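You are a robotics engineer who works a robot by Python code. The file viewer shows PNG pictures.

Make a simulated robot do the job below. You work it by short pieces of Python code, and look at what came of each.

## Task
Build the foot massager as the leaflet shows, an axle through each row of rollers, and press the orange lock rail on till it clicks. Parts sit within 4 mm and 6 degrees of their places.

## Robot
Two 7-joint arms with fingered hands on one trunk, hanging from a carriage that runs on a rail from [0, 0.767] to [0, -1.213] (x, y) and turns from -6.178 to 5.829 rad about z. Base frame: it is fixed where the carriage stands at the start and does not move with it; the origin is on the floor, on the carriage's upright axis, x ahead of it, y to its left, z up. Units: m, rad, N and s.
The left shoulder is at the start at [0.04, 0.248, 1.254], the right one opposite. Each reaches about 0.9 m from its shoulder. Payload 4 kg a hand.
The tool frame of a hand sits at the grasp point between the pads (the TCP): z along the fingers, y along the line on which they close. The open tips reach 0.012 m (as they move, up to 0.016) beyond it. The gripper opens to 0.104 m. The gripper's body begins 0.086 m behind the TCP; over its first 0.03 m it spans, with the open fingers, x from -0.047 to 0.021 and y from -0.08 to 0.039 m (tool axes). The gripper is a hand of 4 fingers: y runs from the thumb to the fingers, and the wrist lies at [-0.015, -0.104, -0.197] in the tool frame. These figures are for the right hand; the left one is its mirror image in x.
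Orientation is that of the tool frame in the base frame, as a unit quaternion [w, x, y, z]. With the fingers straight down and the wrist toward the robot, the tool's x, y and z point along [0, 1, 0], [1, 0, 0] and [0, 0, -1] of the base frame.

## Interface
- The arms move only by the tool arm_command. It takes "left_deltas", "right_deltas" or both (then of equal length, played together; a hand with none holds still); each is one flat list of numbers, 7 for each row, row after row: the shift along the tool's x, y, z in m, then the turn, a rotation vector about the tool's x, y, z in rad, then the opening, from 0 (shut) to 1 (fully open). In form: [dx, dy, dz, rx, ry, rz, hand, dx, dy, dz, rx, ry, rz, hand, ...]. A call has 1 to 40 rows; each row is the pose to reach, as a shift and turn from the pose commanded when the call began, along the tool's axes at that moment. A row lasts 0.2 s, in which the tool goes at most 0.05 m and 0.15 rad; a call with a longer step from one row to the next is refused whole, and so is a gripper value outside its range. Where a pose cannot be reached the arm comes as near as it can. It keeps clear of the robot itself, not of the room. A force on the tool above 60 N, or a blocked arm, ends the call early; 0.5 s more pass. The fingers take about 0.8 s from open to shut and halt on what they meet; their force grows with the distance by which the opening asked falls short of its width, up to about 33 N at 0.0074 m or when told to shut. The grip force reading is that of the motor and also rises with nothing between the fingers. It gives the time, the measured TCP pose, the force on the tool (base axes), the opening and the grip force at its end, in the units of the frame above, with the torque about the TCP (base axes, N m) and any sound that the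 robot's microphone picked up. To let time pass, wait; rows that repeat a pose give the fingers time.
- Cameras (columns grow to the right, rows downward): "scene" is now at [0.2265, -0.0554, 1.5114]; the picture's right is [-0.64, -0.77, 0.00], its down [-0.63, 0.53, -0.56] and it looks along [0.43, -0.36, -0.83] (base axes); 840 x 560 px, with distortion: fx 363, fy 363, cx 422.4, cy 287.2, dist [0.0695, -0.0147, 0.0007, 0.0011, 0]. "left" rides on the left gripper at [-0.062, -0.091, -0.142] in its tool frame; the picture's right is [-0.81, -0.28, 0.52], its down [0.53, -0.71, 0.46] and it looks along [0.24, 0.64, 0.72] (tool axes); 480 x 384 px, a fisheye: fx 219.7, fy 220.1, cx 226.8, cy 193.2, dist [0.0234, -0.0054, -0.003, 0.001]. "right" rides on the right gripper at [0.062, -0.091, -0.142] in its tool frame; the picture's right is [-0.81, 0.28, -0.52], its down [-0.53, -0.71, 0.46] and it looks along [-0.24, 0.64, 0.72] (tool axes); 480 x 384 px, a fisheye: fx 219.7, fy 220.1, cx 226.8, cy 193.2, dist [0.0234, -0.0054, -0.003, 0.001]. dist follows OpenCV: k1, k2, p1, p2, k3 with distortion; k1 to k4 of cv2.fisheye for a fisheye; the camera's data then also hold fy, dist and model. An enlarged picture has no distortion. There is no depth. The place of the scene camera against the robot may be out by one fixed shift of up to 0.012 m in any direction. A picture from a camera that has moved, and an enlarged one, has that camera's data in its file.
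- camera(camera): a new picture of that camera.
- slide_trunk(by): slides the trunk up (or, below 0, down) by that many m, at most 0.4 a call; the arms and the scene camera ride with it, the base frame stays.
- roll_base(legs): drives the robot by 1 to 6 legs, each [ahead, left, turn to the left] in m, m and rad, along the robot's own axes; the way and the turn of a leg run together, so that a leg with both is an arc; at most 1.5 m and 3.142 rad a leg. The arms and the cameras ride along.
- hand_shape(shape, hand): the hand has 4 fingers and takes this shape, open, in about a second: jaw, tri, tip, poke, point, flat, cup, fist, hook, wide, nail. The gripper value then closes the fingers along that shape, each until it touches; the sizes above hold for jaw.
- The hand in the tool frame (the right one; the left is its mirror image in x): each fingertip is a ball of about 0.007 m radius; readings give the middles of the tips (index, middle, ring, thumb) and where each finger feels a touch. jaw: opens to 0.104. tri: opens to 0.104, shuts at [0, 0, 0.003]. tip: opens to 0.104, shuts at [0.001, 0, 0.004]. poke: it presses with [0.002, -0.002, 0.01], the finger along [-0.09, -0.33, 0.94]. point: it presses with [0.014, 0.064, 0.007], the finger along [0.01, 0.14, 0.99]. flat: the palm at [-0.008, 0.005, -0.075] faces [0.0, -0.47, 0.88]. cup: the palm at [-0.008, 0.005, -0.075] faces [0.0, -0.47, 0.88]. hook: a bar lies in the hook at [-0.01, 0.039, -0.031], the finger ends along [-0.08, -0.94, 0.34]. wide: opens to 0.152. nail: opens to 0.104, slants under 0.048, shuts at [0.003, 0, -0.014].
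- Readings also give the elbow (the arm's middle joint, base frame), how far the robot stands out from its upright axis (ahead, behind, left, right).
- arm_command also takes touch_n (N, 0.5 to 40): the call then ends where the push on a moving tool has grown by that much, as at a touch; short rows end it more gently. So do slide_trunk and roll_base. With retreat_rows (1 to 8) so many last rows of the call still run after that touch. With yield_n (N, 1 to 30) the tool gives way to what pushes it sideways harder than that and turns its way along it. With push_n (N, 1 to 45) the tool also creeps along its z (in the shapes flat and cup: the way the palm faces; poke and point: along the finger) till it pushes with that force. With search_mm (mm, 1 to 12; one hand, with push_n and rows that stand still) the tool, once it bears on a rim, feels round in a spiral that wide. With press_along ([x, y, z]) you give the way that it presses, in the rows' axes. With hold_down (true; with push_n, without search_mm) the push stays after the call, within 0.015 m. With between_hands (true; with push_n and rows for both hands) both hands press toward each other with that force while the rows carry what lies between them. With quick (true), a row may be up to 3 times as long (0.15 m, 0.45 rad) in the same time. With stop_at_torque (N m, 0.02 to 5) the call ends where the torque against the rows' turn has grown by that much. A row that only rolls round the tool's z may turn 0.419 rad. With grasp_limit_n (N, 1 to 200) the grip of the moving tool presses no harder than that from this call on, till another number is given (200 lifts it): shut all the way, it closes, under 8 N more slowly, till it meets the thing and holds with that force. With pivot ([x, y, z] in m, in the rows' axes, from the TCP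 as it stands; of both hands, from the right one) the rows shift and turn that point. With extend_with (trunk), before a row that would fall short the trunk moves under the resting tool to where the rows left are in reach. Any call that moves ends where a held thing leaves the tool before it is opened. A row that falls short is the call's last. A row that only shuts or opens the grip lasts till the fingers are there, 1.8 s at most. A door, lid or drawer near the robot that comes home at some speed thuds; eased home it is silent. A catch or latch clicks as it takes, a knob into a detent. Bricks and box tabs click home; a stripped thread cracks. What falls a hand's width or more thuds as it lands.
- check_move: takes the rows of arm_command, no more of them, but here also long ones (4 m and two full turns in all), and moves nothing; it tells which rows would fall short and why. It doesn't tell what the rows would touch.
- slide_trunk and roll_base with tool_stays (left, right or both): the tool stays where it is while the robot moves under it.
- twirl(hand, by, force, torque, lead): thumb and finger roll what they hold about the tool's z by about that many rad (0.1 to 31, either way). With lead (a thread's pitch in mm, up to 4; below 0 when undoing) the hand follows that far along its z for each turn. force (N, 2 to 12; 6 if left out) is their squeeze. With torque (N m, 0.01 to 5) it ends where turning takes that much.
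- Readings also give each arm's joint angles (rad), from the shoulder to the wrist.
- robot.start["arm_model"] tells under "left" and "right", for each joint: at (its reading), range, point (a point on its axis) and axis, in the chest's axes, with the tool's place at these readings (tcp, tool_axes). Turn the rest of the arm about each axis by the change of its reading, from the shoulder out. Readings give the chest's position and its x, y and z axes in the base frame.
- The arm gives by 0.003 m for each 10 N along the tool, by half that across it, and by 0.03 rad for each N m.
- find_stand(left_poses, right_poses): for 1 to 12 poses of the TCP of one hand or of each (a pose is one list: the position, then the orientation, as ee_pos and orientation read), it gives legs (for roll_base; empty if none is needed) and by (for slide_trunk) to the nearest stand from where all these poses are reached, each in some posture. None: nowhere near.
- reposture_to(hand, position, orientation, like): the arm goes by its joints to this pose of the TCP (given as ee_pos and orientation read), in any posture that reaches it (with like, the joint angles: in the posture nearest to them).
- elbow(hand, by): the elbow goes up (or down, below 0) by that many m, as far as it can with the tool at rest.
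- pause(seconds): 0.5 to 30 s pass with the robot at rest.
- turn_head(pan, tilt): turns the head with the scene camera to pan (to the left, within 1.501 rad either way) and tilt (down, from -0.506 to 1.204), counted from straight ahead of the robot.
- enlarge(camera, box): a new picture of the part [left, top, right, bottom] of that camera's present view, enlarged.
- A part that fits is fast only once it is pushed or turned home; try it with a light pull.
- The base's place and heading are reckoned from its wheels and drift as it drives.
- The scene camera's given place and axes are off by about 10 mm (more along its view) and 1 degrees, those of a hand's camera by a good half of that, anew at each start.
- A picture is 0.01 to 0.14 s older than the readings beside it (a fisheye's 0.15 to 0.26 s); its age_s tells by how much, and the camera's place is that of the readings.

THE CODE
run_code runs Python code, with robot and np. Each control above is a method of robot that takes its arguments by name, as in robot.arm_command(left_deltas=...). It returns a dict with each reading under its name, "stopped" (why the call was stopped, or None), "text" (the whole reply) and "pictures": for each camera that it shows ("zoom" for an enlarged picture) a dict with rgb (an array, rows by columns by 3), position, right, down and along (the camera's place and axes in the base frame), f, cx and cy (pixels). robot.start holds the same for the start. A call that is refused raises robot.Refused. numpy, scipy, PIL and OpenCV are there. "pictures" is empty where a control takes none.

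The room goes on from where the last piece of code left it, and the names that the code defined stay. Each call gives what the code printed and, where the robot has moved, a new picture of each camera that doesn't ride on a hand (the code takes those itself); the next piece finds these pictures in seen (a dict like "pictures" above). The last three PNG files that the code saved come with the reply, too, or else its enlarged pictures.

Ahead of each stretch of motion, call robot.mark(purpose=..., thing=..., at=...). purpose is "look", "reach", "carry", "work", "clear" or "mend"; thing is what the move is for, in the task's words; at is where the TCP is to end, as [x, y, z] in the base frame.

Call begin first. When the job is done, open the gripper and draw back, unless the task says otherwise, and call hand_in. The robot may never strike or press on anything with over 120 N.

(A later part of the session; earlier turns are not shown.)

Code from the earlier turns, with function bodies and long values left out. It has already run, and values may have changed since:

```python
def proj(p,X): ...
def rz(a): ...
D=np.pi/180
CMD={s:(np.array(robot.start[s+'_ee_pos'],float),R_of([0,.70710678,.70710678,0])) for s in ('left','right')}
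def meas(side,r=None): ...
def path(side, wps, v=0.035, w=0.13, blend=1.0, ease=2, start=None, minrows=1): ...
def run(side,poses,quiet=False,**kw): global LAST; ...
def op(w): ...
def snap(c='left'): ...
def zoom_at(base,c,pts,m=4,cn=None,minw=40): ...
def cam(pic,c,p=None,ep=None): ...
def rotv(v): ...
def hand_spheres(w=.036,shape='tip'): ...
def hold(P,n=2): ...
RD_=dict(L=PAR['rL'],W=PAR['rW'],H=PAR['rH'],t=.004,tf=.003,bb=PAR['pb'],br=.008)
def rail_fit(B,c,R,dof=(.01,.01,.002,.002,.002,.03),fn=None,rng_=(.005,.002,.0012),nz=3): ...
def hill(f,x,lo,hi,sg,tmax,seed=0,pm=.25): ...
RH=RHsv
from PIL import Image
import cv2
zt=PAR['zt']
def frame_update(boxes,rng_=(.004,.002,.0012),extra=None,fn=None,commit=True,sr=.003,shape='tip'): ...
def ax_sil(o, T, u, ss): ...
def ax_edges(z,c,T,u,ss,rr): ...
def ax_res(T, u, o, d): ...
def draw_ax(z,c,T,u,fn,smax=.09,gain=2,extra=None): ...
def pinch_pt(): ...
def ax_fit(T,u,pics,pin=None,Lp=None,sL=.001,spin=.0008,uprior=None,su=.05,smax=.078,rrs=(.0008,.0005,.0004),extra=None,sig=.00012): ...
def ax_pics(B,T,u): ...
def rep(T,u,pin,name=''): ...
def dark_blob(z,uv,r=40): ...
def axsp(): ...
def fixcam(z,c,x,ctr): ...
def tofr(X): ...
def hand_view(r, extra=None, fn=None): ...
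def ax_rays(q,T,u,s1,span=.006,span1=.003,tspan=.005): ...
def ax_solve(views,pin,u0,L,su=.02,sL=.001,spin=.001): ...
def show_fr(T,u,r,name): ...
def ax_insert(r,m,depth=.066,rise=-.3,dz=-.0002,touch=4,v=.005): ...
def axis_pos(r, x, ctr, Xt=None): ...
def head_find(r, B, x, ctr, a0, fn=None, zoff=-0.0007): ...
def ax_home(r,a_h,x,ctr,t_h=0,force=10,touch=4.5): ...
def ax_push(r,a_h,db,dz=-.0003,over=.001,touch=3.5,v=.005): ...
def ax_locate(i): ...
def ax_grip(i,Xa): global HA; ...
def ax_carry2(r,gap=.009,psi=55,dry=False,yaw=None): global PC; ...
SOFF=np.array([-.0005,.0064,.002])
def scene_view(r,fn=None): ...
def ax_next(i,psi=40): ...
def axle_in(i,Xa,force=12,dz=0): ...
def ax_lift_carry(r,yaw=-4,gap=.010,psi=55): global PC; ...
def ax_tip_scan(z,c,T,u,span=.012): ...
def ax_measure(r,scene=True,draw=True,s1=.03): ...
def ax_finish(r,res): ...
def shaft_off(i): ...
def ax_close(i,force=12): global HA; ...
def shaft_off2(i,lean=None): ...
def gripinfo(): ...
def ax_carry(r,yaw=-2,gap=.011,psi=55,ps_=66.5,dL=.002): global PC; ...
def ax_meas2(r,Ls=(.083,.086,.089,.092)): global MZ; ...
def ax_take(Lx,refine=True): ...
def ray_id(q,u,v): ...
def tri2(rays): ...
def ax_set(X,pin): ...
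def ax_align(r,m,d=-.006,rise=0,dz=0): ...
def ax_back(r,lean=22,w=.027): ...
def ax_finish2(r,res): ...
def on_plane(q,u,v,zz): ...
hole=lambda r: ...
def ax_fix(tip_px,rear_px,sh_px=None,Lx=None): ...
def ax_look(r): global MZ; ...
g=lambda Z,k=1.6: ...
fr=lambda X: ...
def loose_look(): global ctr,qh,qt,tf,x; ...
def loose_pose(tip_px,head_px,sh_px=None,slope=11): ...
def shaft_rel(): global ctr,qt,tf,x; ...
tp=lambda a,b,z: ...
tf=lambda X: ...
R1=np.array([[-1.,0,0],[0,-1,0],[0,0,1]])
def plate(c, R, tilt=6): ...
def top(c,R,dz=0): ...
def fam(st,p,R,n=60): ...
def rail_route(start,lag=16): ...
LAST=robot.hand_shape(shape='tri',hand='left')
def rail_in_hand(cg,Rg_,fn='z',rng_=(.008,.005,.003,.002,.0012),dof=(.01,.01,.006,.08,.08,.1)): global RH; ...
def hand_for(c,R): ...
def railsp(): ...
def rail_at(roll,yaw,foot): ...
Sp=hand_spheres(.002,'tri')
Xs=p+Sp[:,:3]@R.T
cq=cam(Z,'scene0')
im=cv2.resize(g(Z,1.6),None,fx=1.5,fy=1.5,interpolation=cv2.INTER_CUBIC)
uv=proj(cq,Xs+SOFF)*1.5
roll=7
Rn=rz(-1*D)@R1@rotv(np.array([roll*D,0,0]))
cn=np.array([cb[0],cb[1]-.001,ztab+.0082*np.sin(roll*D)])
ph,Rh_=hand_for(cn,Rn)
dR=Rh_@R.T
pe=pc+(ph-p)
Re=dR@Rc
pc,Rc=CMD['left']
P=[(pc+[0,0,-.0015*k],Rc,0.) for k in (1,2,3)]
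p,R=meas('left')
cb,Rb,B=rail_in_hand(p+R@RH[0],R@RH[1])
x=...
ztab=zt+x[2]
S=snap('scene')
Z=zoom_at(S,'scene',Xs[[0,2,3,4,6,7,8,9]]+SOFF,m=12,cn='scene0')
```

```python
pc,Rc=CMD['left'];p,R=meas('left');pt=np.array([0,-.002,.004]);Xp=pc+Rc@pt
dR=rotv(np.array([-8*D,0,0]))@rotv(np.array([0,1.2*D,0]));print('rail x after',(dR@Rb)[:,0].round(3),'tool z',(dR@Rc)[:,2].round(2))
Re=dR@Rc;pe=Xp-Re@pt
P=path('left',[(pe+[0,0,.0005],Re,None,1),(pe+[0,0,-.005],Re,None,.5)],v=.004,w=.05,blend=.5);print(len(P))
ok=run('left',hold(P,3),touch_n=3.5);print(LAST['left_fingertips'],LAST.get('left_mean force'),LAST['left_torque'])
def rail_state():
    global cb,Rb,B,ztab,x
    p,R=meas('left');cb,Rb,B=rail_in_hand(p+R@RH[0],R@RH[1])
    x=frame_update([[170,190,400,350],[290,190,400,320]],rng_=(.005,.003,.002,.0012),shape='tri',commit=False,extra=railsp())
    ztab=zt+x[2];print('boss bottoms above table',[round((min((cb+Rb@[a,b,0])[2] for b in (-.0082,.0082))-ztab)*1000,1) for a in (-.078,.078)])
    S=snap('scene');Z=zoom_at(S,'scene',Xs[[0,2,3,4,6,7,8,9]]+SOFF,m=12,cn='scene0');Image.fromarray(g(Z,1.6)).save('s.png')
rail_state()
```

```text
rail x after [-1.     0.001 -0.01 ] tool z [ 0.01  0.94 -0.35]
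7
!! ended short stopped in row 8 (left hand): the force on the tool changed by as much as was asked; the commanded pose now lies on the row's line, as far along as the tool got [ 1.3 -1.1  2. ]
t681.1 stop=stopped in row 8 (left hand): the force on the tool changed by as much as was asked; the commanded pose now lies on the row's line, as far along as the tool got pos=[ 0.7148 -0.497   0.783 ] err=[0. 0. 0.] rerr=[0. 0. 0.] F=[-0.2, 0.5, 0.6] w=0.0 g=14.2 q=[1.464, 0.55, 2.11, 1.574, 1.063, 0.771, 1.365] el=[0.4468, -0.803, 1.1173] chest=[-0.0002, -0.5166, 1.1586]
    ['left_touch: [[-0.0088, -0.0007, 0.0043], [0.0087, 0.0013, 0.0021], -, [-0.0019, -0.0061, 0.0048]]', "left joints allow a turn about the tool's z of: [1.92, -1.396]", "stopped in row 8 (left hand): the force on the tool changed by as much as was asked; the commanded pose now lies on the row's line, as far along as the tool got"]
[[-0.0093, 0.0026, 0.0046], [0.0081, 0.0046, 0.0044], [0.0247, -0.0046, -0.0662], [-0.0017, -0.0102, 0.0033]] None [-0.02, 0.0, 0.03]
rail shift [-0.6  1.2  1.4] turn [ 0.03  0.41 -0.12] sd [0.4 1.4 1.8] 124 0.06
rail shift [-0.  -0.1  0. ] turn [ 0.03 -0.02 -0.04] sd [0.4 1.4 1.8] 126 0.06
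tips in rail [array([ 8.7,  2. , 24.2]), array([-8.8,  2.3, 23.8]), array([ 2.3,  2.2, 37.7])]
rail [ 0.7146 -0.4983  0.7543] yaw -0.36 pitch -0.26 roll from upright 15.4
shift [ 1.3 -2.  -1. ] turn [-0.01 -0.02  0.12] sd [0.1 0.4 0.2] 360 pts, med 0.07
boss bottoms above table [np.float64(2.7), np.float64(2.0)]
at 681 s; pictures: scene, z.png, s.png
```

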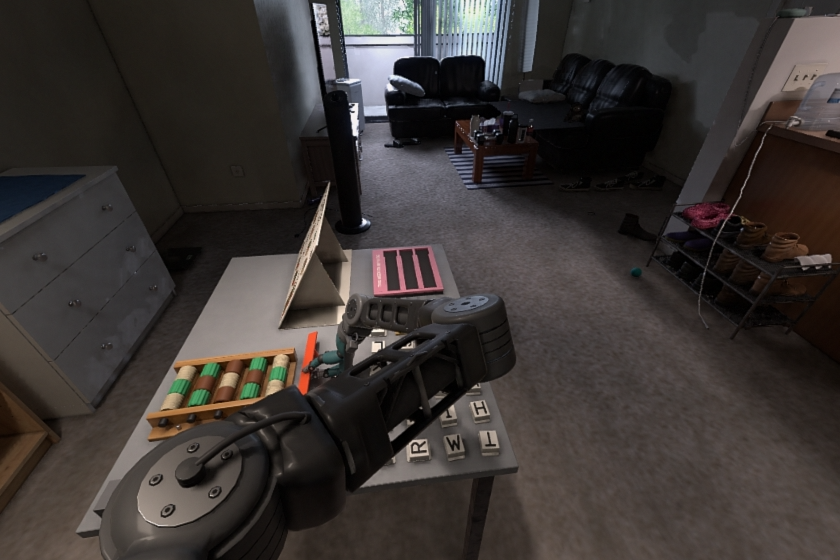

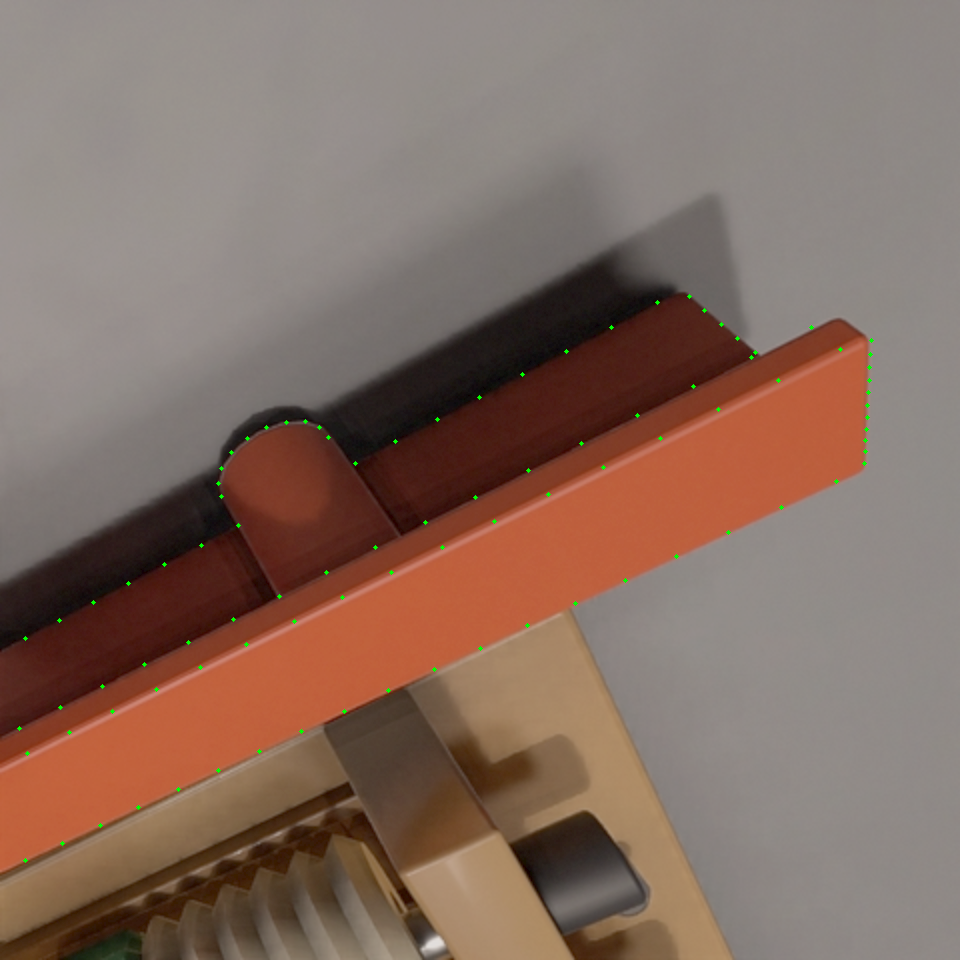

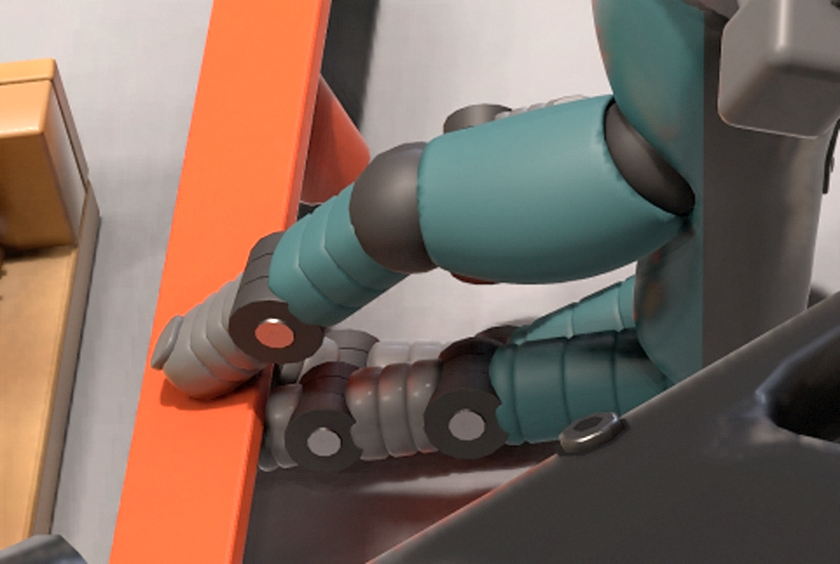

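```python
pc,Rc=CMD['left']
P=[(pc+[0,0,-.0005],Rc,0.)]*2+[(pc+np.array([0,-.007,-.0012])*k/4+[0,0,-.0006],Rc,0.) for k in (1,2,3,4)]
ok=run('left',hold(P,3),touch_n=6,grasp_limit_n=3.5);print(LAST['left_fingertips'],LAST.get('left_mean force'),LAST['left_torque'])
p,R=meas('left');Rg_=rotv(np.array([8*D,0,0]))@R@RH[1];pin_=p+R@RH[0]+R@RH[1]@np.array([0,.002,.0313]);RH=(R.T@(pin_-Rg_@np.array([0,.002,.0313])-p),R.T@Rg_)
rail_state()
```

```text
t683.0 stop=None pos=[ 0.7148 -0.5043  0.7817] err=[ 0.  -0.3  0.5] rerr=[-0.  -0.1  0.1] F=[-0.1, 0.5, 0.5] w=0.0 g=3.5 q=[1.457, 0.538, 2.11, 1.564, 1.059, 0.78, 1.386] el=[0.4441, -0.8065, 1.1149] chest=[-0.0001, -0.5165, 1.1586]
    ['left_touch: [[-0.0078, -0.0023, 0.002], [0.009, -0.0017, 0.0031], -, [-0.0008, -0.0071, 0.0054]]', "left joints allow a turn about the tool's z of: [1.745, -1.396]"]
[[-0.0096, 0.003, 0.0042], [0.009, 0.0059, 0.0034], [0.0255, -0.0045, -0.0617], [0.0, -0.0123, 0.0042]] [-0.24, 0.67, 1.57] [0.02, -0.02, 0.0]
rail shift [ 1.1 -0.4  1.2] turn [-4.63  0.15  0.83] sd [0.4 1.3 1.5] 122 0.06
rail shift [-0.   0.1 -0.1] turn [-0.03  0.09  0.08] sd [0.4 1.3 1.4] 126 0.06
tips in rail [array([10.1,  4.7, 22.6]), array([-8.6,  6.1, 21.5]), array([ 1.9,  2.6, 38.5])]
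rail [ 0.7157 -0.5016  0.7535] yaw 0.62 pitch -0.05 roll from upright 12.1
shift [ 1.2 -2.  -0.4] turn [ 0.01 -0.04  0.11] sd [0.1 0.4 0.2] 369 pts, med 0.08
boss bottoms above table [np.float64(1.5), np.float64(1.4)]
at 683 s; pictures: scene, z.png, s.png
```

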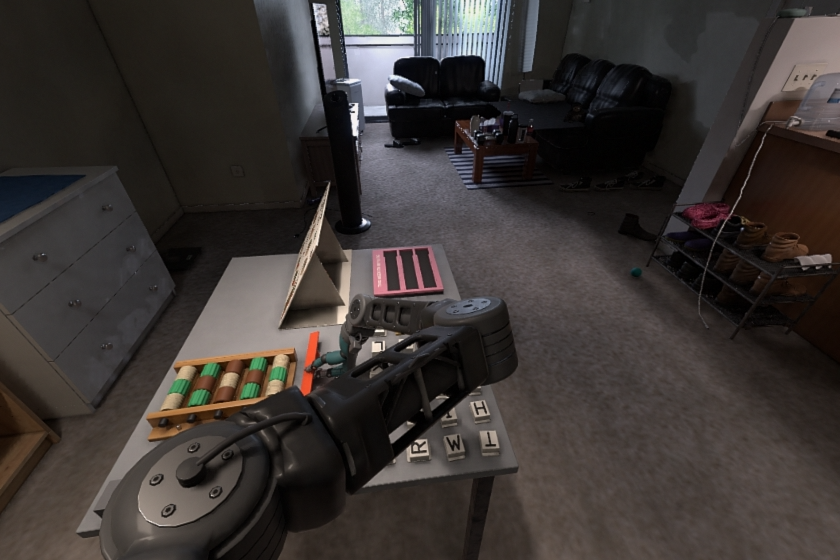

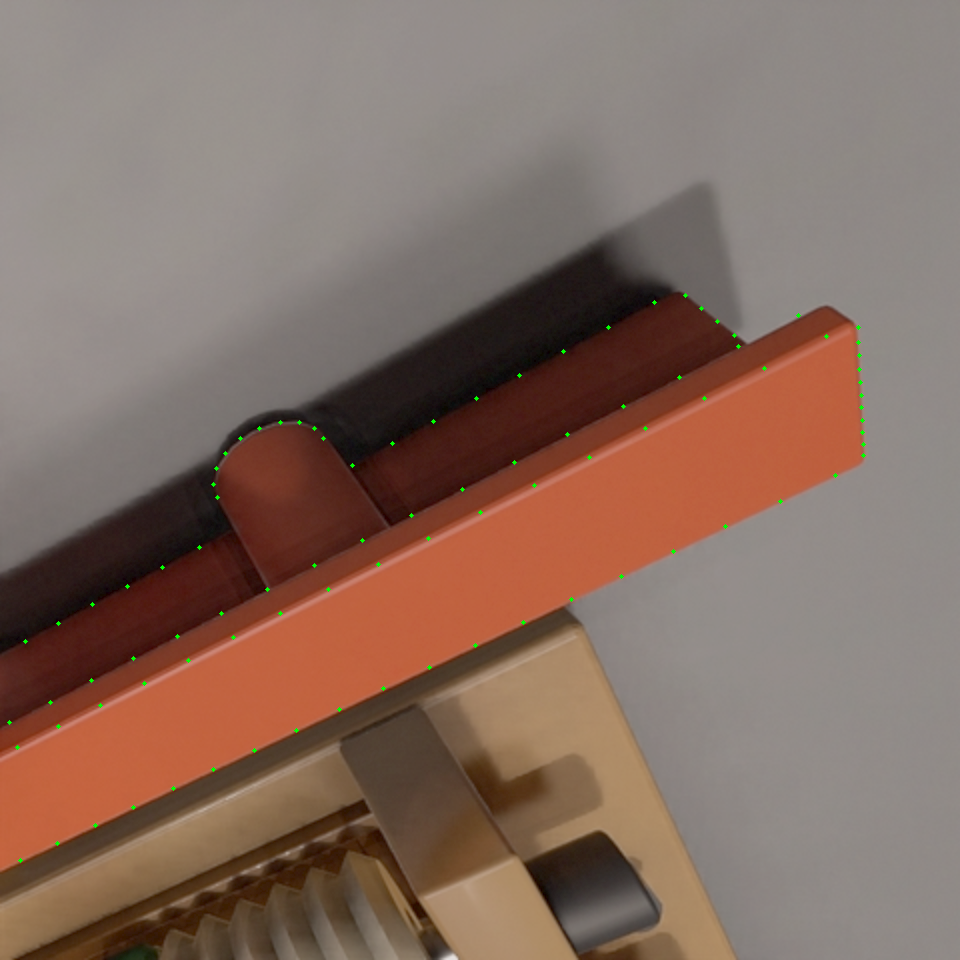

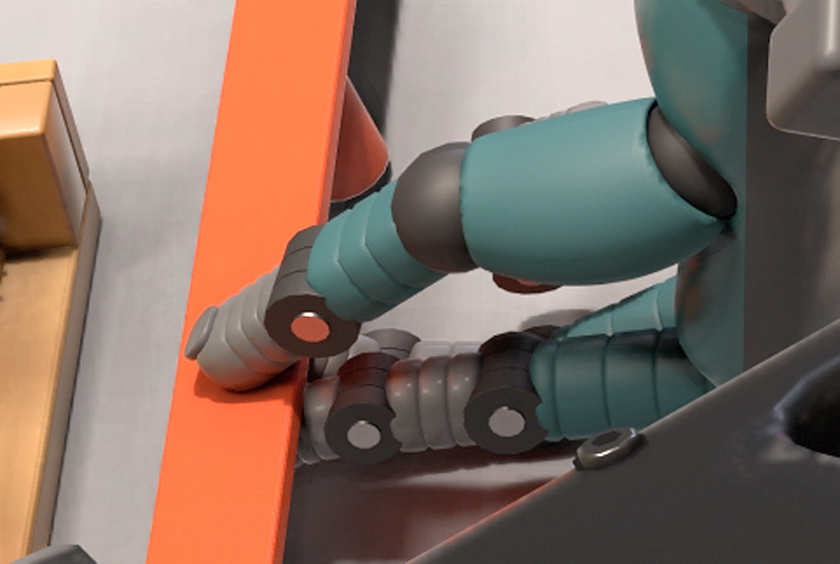

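```python
pc,Rc=CMD['left'];o_=op(.0058)
P=[(pc+[0,0,-.0004],Rc,o_),(pc+[0,0,-.0008],Rc,o_),(pc+[0,0,-.0008],Rc,o_)]+[(pc+np.array([0,-.005,-.0006])*k/3+[0,0,-.0008],Rc,o_) for k in (1,2,3)]
ok=run('left',hold(P,3),touch_n=6,grasp_limit_n=5);print(LAST['left_fingertips'],LAST.get('left_mean force'),LAST['left_torque'])
B=snap();res_=[]
for roll in (0,6,12):
    Rn=rz(.6*D)@R1@rotv(np.array([roll*D,0,0]));rim=cb+Rb@[0,-.0082,0];cn=rim-Rn@[0,-.0082,0]+[0,-.001,0]
    cc,RR=rail_fit(B,cn,Rn,rng_=(.005,.003,.002,.0012),dof=(.01,.01,.003,.08,.02,.1),fn=f'z{roll}');print(roll,'->',round(np.degrees(np.arctan2(RR[2,1],RR[2,2])),1),cc.round(4));res_.append((cc,RR))
S=snap('scene');Z=zoom_at(S,'scene',Xs[[0,2,3,4,6,7,8,9]]+SOFF,m=12,cn='scene0');Image.fromarray(g(Z,1.6)).save('s.png')
```

```text
!! ended short stopped in row 1 (left hand): the force on the tool changed by as much as was asked; the commanded pose now lies on the row's line, as far along as the tool got [-0.4  7.2  2. ]
t684.7 stop=stopped in row 1 (left hand): the force on the tool changed by as much as was asked; the commanded pose now lies on the row's line, as far along as the tool got pos=[ 0.7144 -0.5018  0.7818] err=[0. 0. 0.] rerr=[0. 0. 0.] F=[-2.0, 1.1, 6.7] w=0.0003 g=0.1 q=[1.473, 0.543, 2.108, 1.574, 1.065, 0.773, 1.363] el=[0.4474, -0.8055, 1.1184] chest=[-0.0, -0.5163, 1.1587]
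    ['left_touch: [-, [0.0064, 0.0458, -0.0289], -, -]', "left joints allow a turn about the tool's z of: [1.745, -1.396]", "stopped in row 1 (left hand): the force on the tool changed by as much as was asked; the commanded pose now lies on the row's line, as far along as the tool got"]
[[-0.0077, 0.005, 0.0058], [0.0093, 0.0092, 0.0045], [0.0255, -0.0045, -0.0617], [0.0002, -0.0147, 0.0042]] None [-0.23, -0.03, -0.06]
rail shift [-0.8  1.6  0.1] turn [ 0.84 -0.03  0.07] sd [0.6 1.3 1.8] 67 0.08
0 -> -0.8 [ 0.7149 -0.5012  0.7519]
rail shift [ 1.6 -0.1  3.9] turn [-4.61  0.38  0.48] sd [0.5 1.2 1.5] 118 0.14
6 -> 10.6 [ 0.7173 -0.5029  0.7566]
rail shift [ 2.  -0.9  3.9] turn [1.37 0.33 0.38] sd [0.5 1.2 1.5] 117 0.13
12 -> 10.6 [ 0.7177 -0.5035  0.7575]
at 685 s; pictures: scene, z6.png, z12.png, s.png
```

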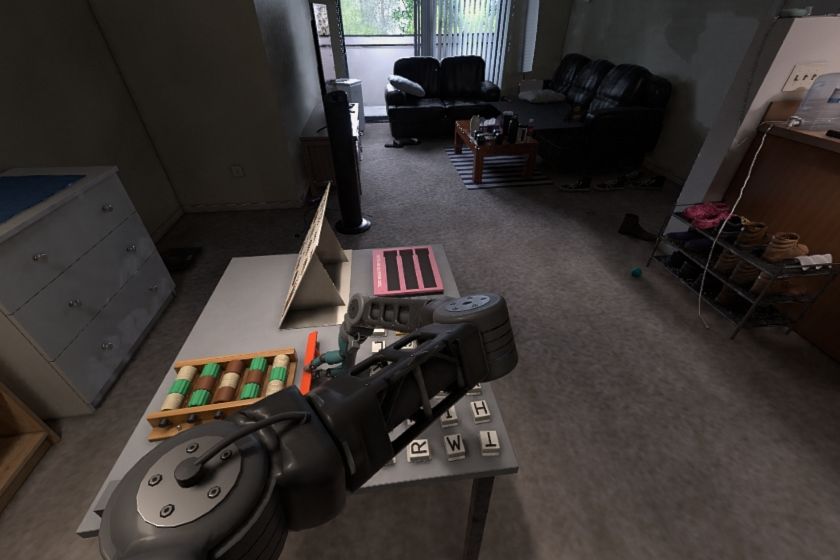

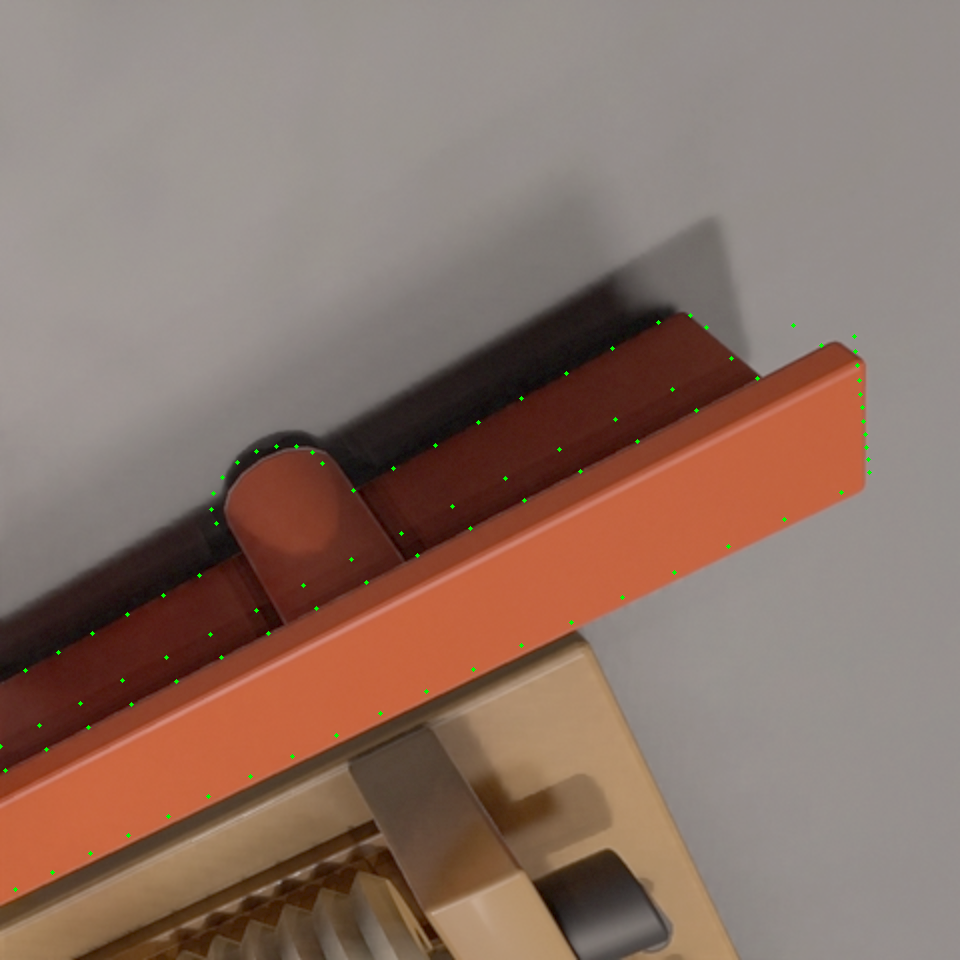

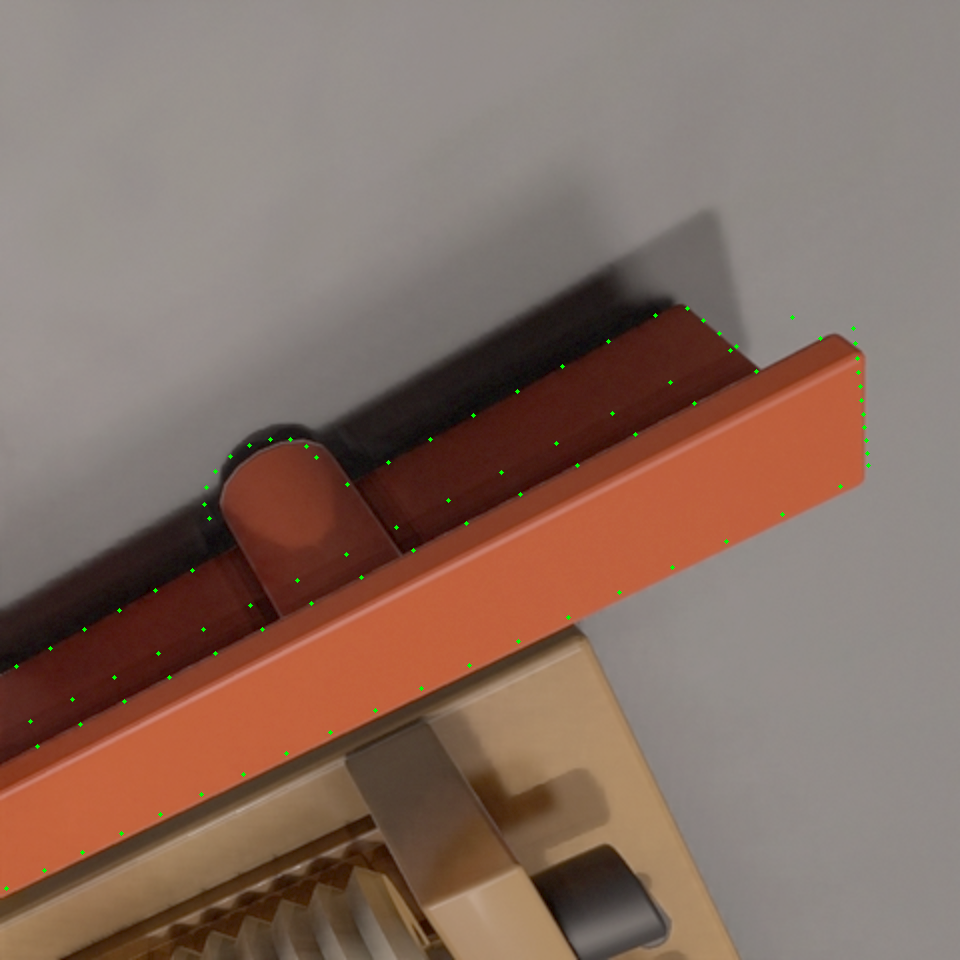

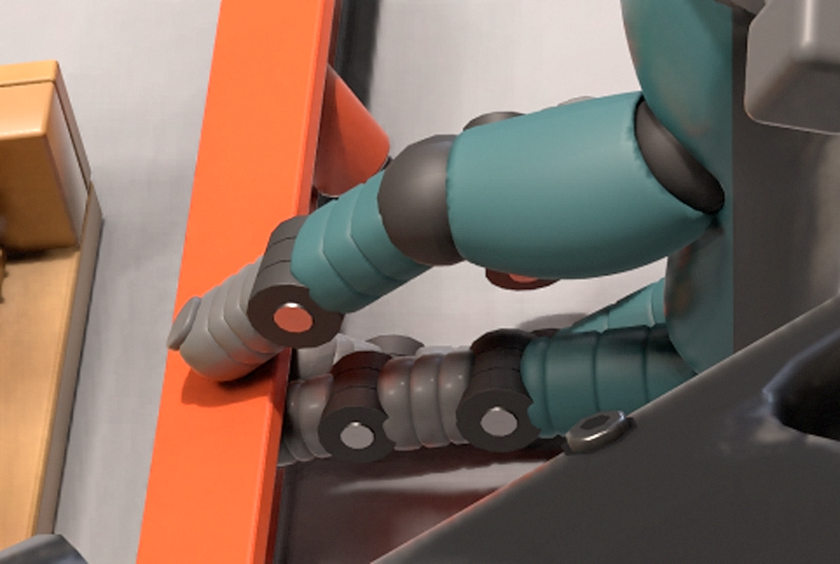

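```python
rim=cb+Rb@[0,-.0082,0]
for roll in (16,20,24):
    Rn=rz(.6*D)@R1@rotv(np.array([roll*D,0,0]));cn=rim-Rn@[0,-.0082,0]+[0,0,.0005]
    cc,RR=rail_fit(B,cn,Rn,rng_=(.003,.002,.0012),dof=(.01,.01,.003,.08,.02,.1),fn=f'z{roll}');print(roll,'->',round(np.degrees(np.arctan2(RR[2,1],RR[2,2])),1),cc.round(4));res_.append((cc,RR))
x=frame_update([[170,190,400,350],[290,190,400,320]],rng_=(.005,.003,.002,.0012),shape='tri',commit=False,extra=railsp());print(zt+x[2])
p,R=meas('left');ft=np.array(LAST['left_fingertips']);cc,RR=res_[-2];print('tips in rail',[((RR.T@(p+R@f-cc))*1000).round(1) for f in ft[[0,1,3]]]);print('knuckle contact',p+R@np.array([.0064,.0458,-.0289]),R.round(3))
```

```text
rail shift [0.2 0.2 0.4] turn [-0.4  -0.04  0.1 ] sd [0.4 1.  1.2] 128 0.06
16 -> 16.4 [ 0.716  -0.5012  0.7549]
rail shift [ 0.3 -0.1 -0.1] turn [ 3.57 -0.05  0.04] sd [0.4 1.  1.2] 131 0.07
20 -> 16.4 [ 0.716  -0.5014  0.755 ]
rail shift [-1.4  2.4 -3.8] turn [ 0.51  0.01 -0.02] sd [0.7 1.3 1.4] 108 0.13
24 -> 23.5 [ 0.7144 -0.4987  0.7519]
shift [ 1.4 -2.   0. ] turn [ 0.01 -0.06  0.11] sd [0.1 0.4 0.2] 362 pts, med 0.07
0.7508486688600535
tips in rail [array([ 8.7,  2.4, 19.5]), array([-8.6,  4.3, 16.9]), array([ 2.5,  2.7, 39.9])]
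knuckle contact [ 0.72438259 -0.54480646  0.74979058] [[ 0.996  0.089  0.016]
 [ 0.016 -0.35   0.936]
 [ 0.089 -0.932 -0.35 ]]
at 685 s; pictures: z16.png, z20.png, z24.png
```

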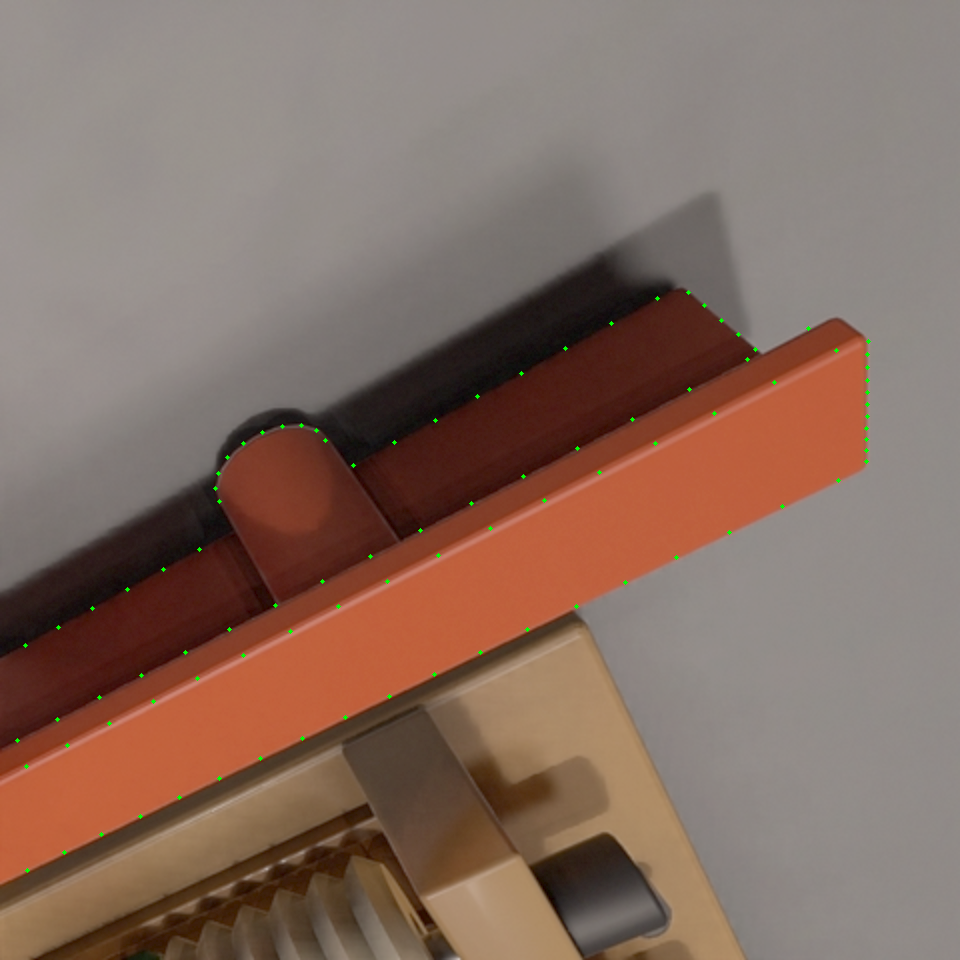

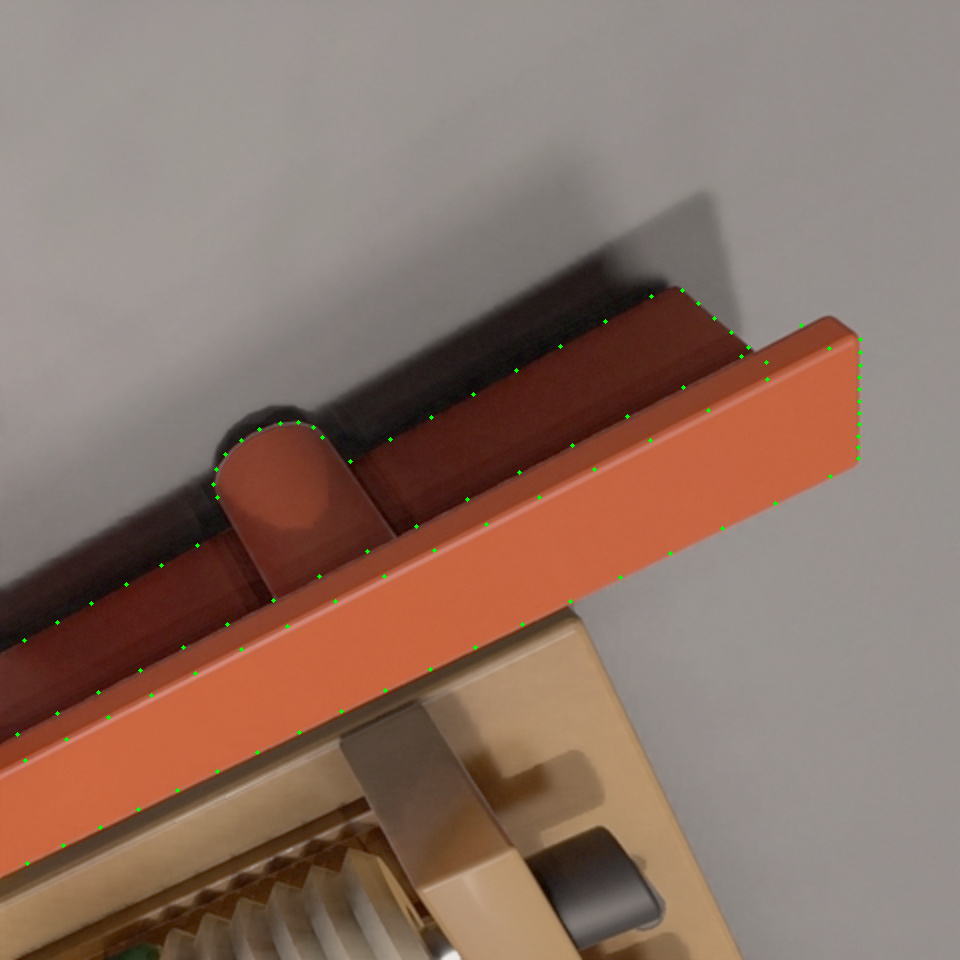

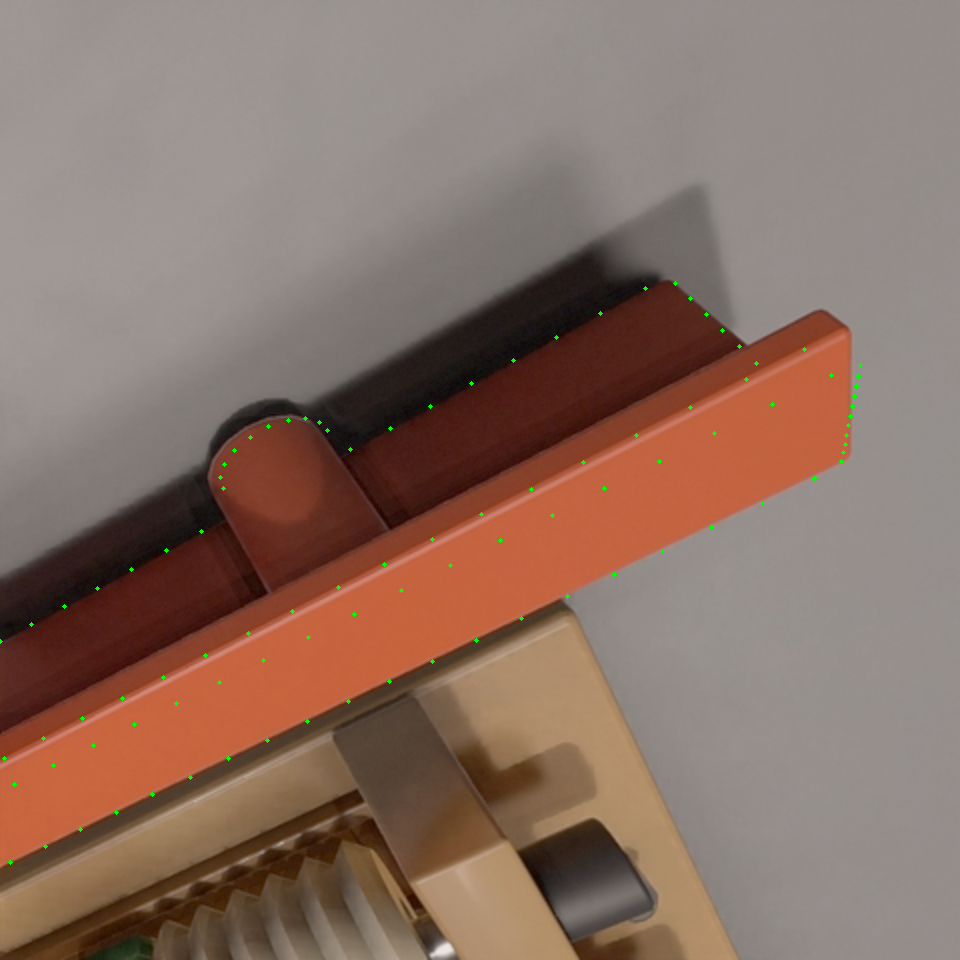

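```python
pc,Rc=CMD['left'];pt=np.array([0,-.0147,.0042]);Xp=pc+Rc@pt;Re=rotv(np.array([-7*D,0,0]))@Rc;pe=Xp-Re@pt+[0,0,-.0012]
P=path('left',[(pe,Re,o_,1)],v=.004,w=.045,blend=.5,start=(pc,Rc,o_));print(len(P))
ok=run('left',hold(P,2));print(LAST['left_fingertips'],LAST.get('left_mean force'),LAST['left_torque'])
def rail_free(cg,Rg_,rolls):
    global B
    B=snap();rim=cg+Rg_@[0,-.0082,0];yaw=np.arctan2(-Rg_[1,0],-Rg_[0,0]);out=[]
    for roll in rolls:
        Rn=rz(yaw)@R1@rotv(np.array([roll*D,0,0]));cn=rim-Rn@[0,-.0082,0]
        cc,RR=rail_fit(B,cn,Rn,rng_=(.003,.002,.0012),dof=(.01,.01,.003,.08,.02,.1),fn=f'z{roll}');print(roll,'->',round(np.degrees(np.arctan2(RR[2,1],RR[2,2])),1),cc.round(4));out.append((cc,RR))
    S=snap('scene');Z=zoom_at(S,'scene',Xs[[0,2,3,4,6,7,8,9]]+SOFF,m=12,cn='scene0');Image.fromarray(g(Z,1.6)).save('s.png');return out
cb,Rb=res_[-3];o2=rail_free(cb,Rb,(9,16))
```

```text
4
t686.6 stop=None pos=[ 0.7134 -0.5053  0.7819] err=[-1.  -2.1  0.1] rerr=[0.5 0.1 0.2] F=[0.7, 0.1, 1.1] w=0.0051 g=0.0 q=[1.576, 0.599, 2.101, 1.609, 1.124, 0.749, 1.25] el=[0.4608, -0.7989, 1.1436] chest=[-0.0001, -0.5166, 1.1586]
    ['left_touch: [-, -, -, [-0.001, -0.007, 0.0048]]', "left joints allow a turn about the tool's z of: [5.585, -3.142]"]
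[[-0.008, 0.0069, 0.005], [0.0099, 0.01, 0.0033], [0.0255, -0.0045, -0.0617], [-0.0001, -0.0134, 0.003]] [0.21, -0.34, 0.89] [0.03, 0.0, -0.01]
rail shift [-0.7  2.9  0.5] turn [ 6.06 -0.1   0.39] sd [0.6 1.  1.5] 104 0.13
9 -> 2.9 [ 0.7153 -0.4985  0.7544]
rail shift [-2.   4.5 -3.3] turn [ 8.77 -0.6  -0.03] sd [1.2 1.5 2.2] 83 0.14
16 -> 7.2 [ 0.714  -0.4967  0.7515]
at 687 s; pictures: scene, z9.png, z16.png, s.png
```

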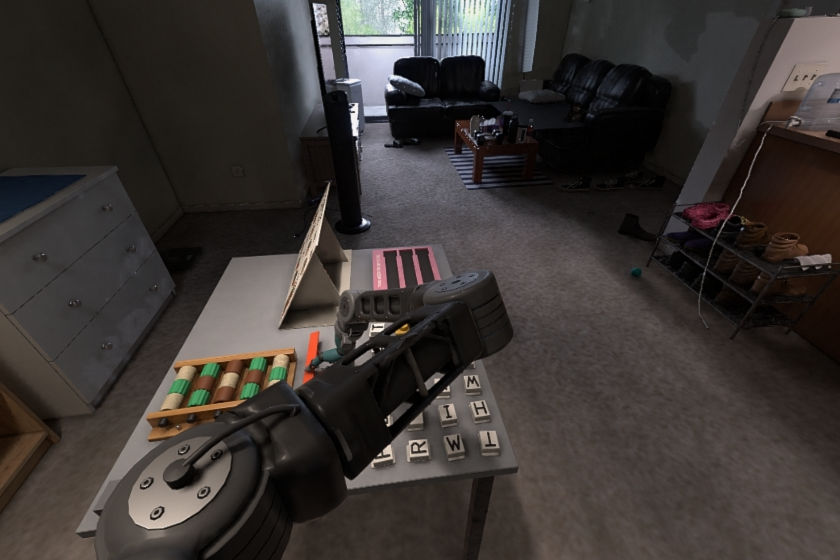

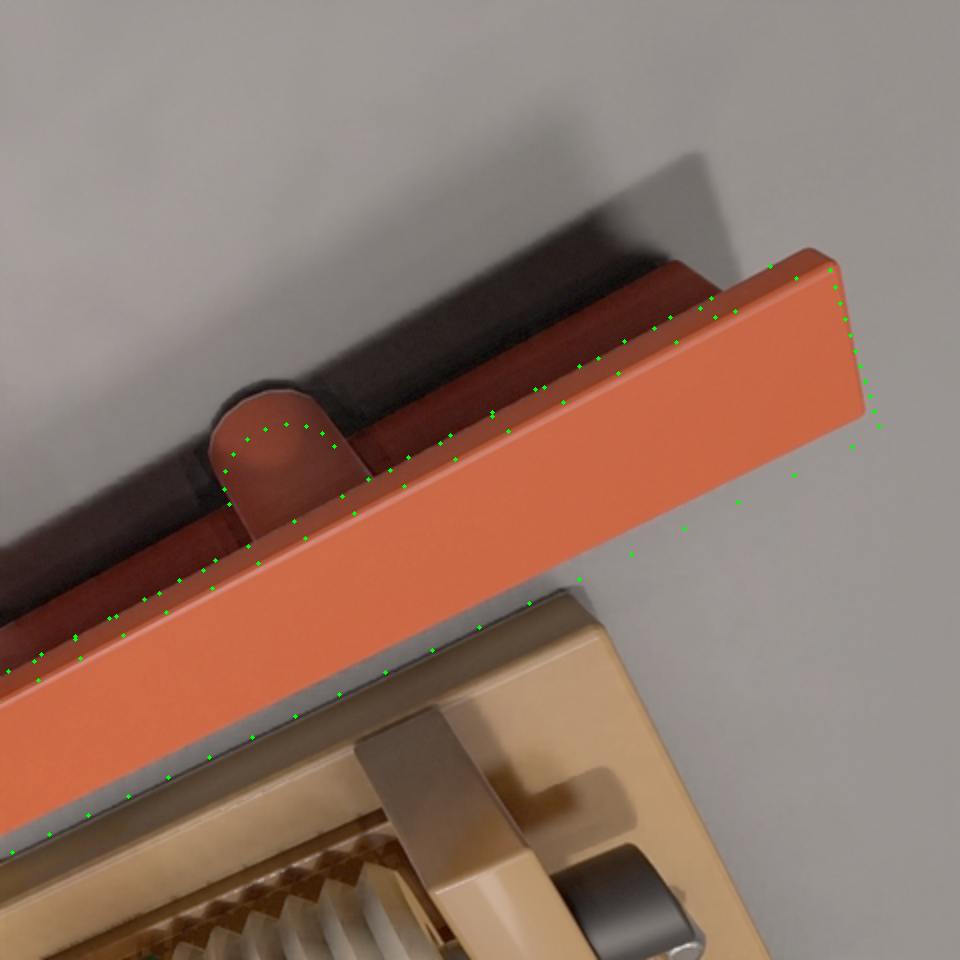

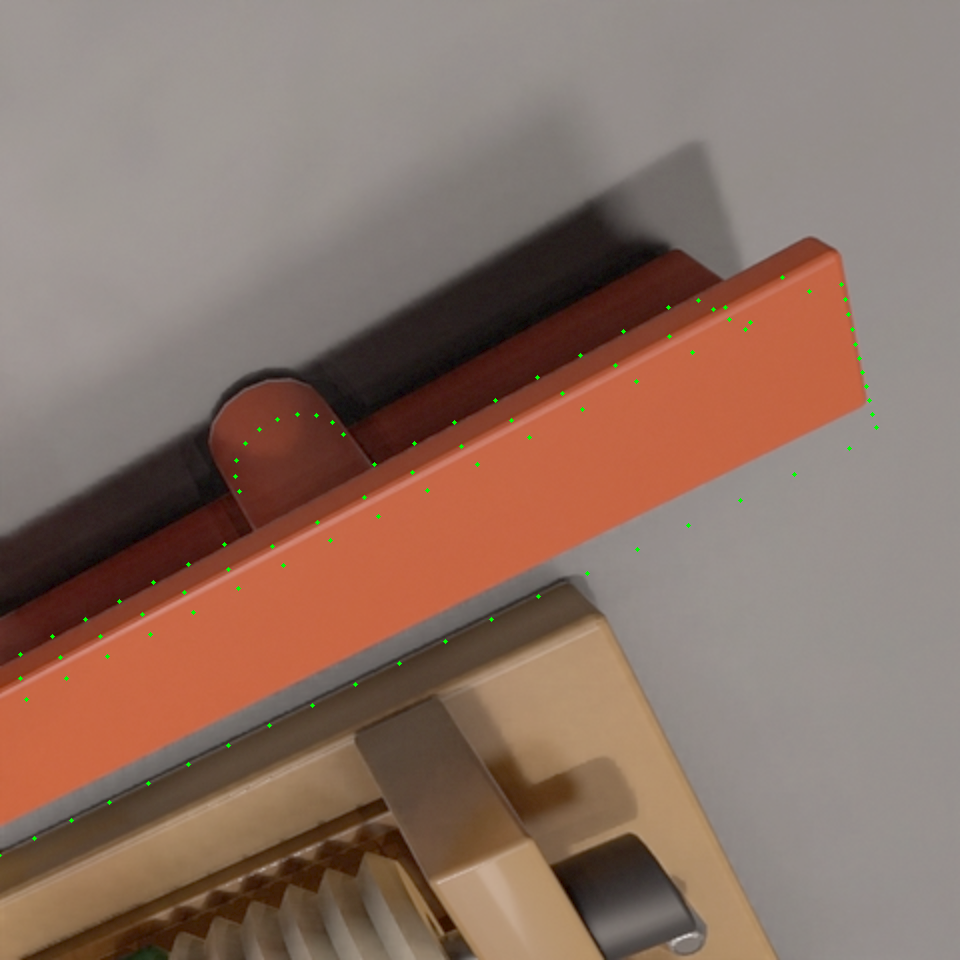

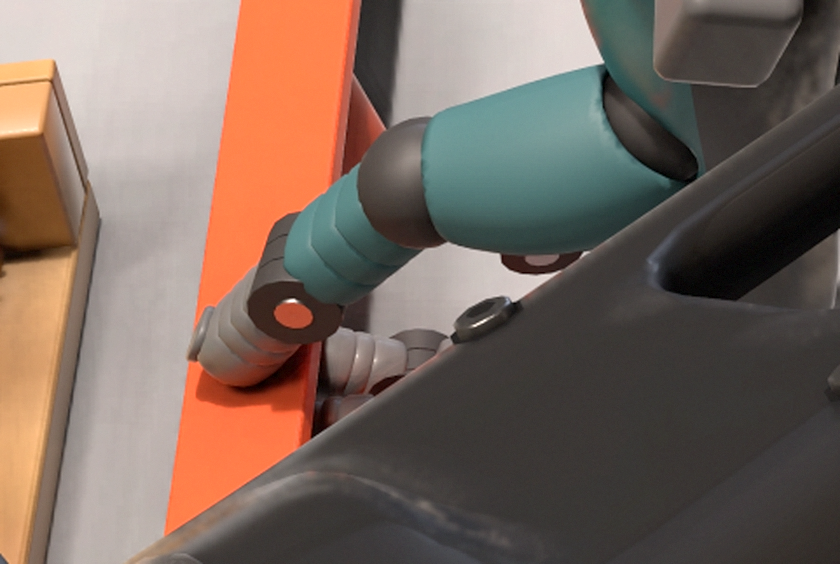

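```python
def rail_mask_fit(B,cg,Rg_,dofs,fn='z',ends=(1,),free_z=.002):
    # silhouette fit on the end(s) of the rail that the fingers do not hide
    pics=[]
    for s_ in ends:
        pts=np.array([cg+Rg_@[s_*a,b,z_] for a in (.05,.14) for b in(-.022,.022) for z_ in(-.005,.04)]);Z=zoom_at(B,'left',pts,m=3);im=Z['rgb'].astype(float)
        M=((im[...,0]>2.0*im[...,1]-0)&(im[...,0]>25)&(im[...,0]>2.2*im[...,2])).astype(np.float32);pics.append((cam(Z,'left'),M,Z,s_))
    L,W,H,t,tf_=[RD_[k] for k in('L','W','H','t','tf')];th=np.linspace(0,2*np.pi,24,endpoint=False)
    def parts(s_):
        box=lambda x0,x1,y0,y1,z0,z1:np.array([[a,b,c] for a in(x0,x1) for b in(y0,y1) for c in(z0,z1)])
        return [box(-s_*.02,s_*L,-W,W,H-tf_,H),box(-s_*.02,s_*L,-W,-W+t,0,H),np.array([[s_*RD_['bb']+RD_['br']*np.cos(a),RD_['br']*np.sin(a),z_] for a in th for z_ in(0,H-tf_)])]
    def pose(v): RR=rotv(np.array([0,0,v[5]]))@Rg_@rotv(np.array([v[3],v[4],0]));return cg+v[:3],RR
    def render(cq,M,s_,cc,RR):
        I=np.zeros(M.shape,np.uint8)
        for Pt in parts(s_): cv2.fillConvexPoly(I,cv2.convexHull(np.round(proj(cq,cc+Pt@RR.T)*16).astype(np.int32)),255,cv2.LINE_AA,4)
        return I/255.
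    def cost(v):
        cc,RR=pose(v);return sum(np.abs(render(cq,M,s_,cc,RR)-M).sum() for cq,M,Z,s_ in pics)/1000+.15*np.sum((v/dofs)**2)
    import io,contextlib
    with contextlib.redirect_stdout(io.StringIO()): v=hill(cost,np.zeros(6),-3*dofs,3*dofs,dofs*.25,5,pm=.5);v=hill(cost,v,-3*dofs,3*dofs,dofs*.05,4,seed=1,pm=.5)
    cc,RR=pose(v);cq,M,Z,s_=pics[0];I=render(cq,M,s_,cc,RR);Image.fromarray(np.stack([I*255,M*255,M*255],2).astype(np.uint8)).save(fn+'m.png');print('mask cost',round(cost(v),2),'roll',round(np.degrees(np.arctan2(RR[2,1],RR[2,2])),1),cc.round(4));return cc,RR
Rn=rz(.6*D)@R1@rotv(np.array([9*D,0,0]));cg=np.array([.7155,-.503,.7535])
cc,RR=rail_mask_fit(B,cg,Rn,np.array([.003,.004,.0015,.15,.01,.03]))
cb,Rb=rail_fit(B,cc,RR,rng_=(.0015,.001),dof=(.01,.01,.003,.08,.02,.1),fn='z');print(np.degrees(np.arctan2(Rb[2,1],Rb[2,2])),cb)
p,R=meas('left');ft=np.array(LAST['left_fingertips']);print('tips in rail',[((Rb.T@(p+R@f-cb))*1000).round(1) for f in ft[[0,1,3]]])
```

```text
mask cost 3.69 roll 10.8 [ 0.7146 -0.5038  0.7527]
rail shift [ 0.1 -0.8  0.6] turn [-2.42  0.12  0.2 ] sd [0.4 0.9 1.2] 122 0.05
13.179849348834571 [ 0.71465641 -0.504647    0.75333696]
tips in rail [array([ 8.6,  3.9, 19.1]), array([-9.5,  6.4, 18.1]), array([ 2.4,  1. , 39.9])]
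at 687 s; pictures: zm.png, z.png
```

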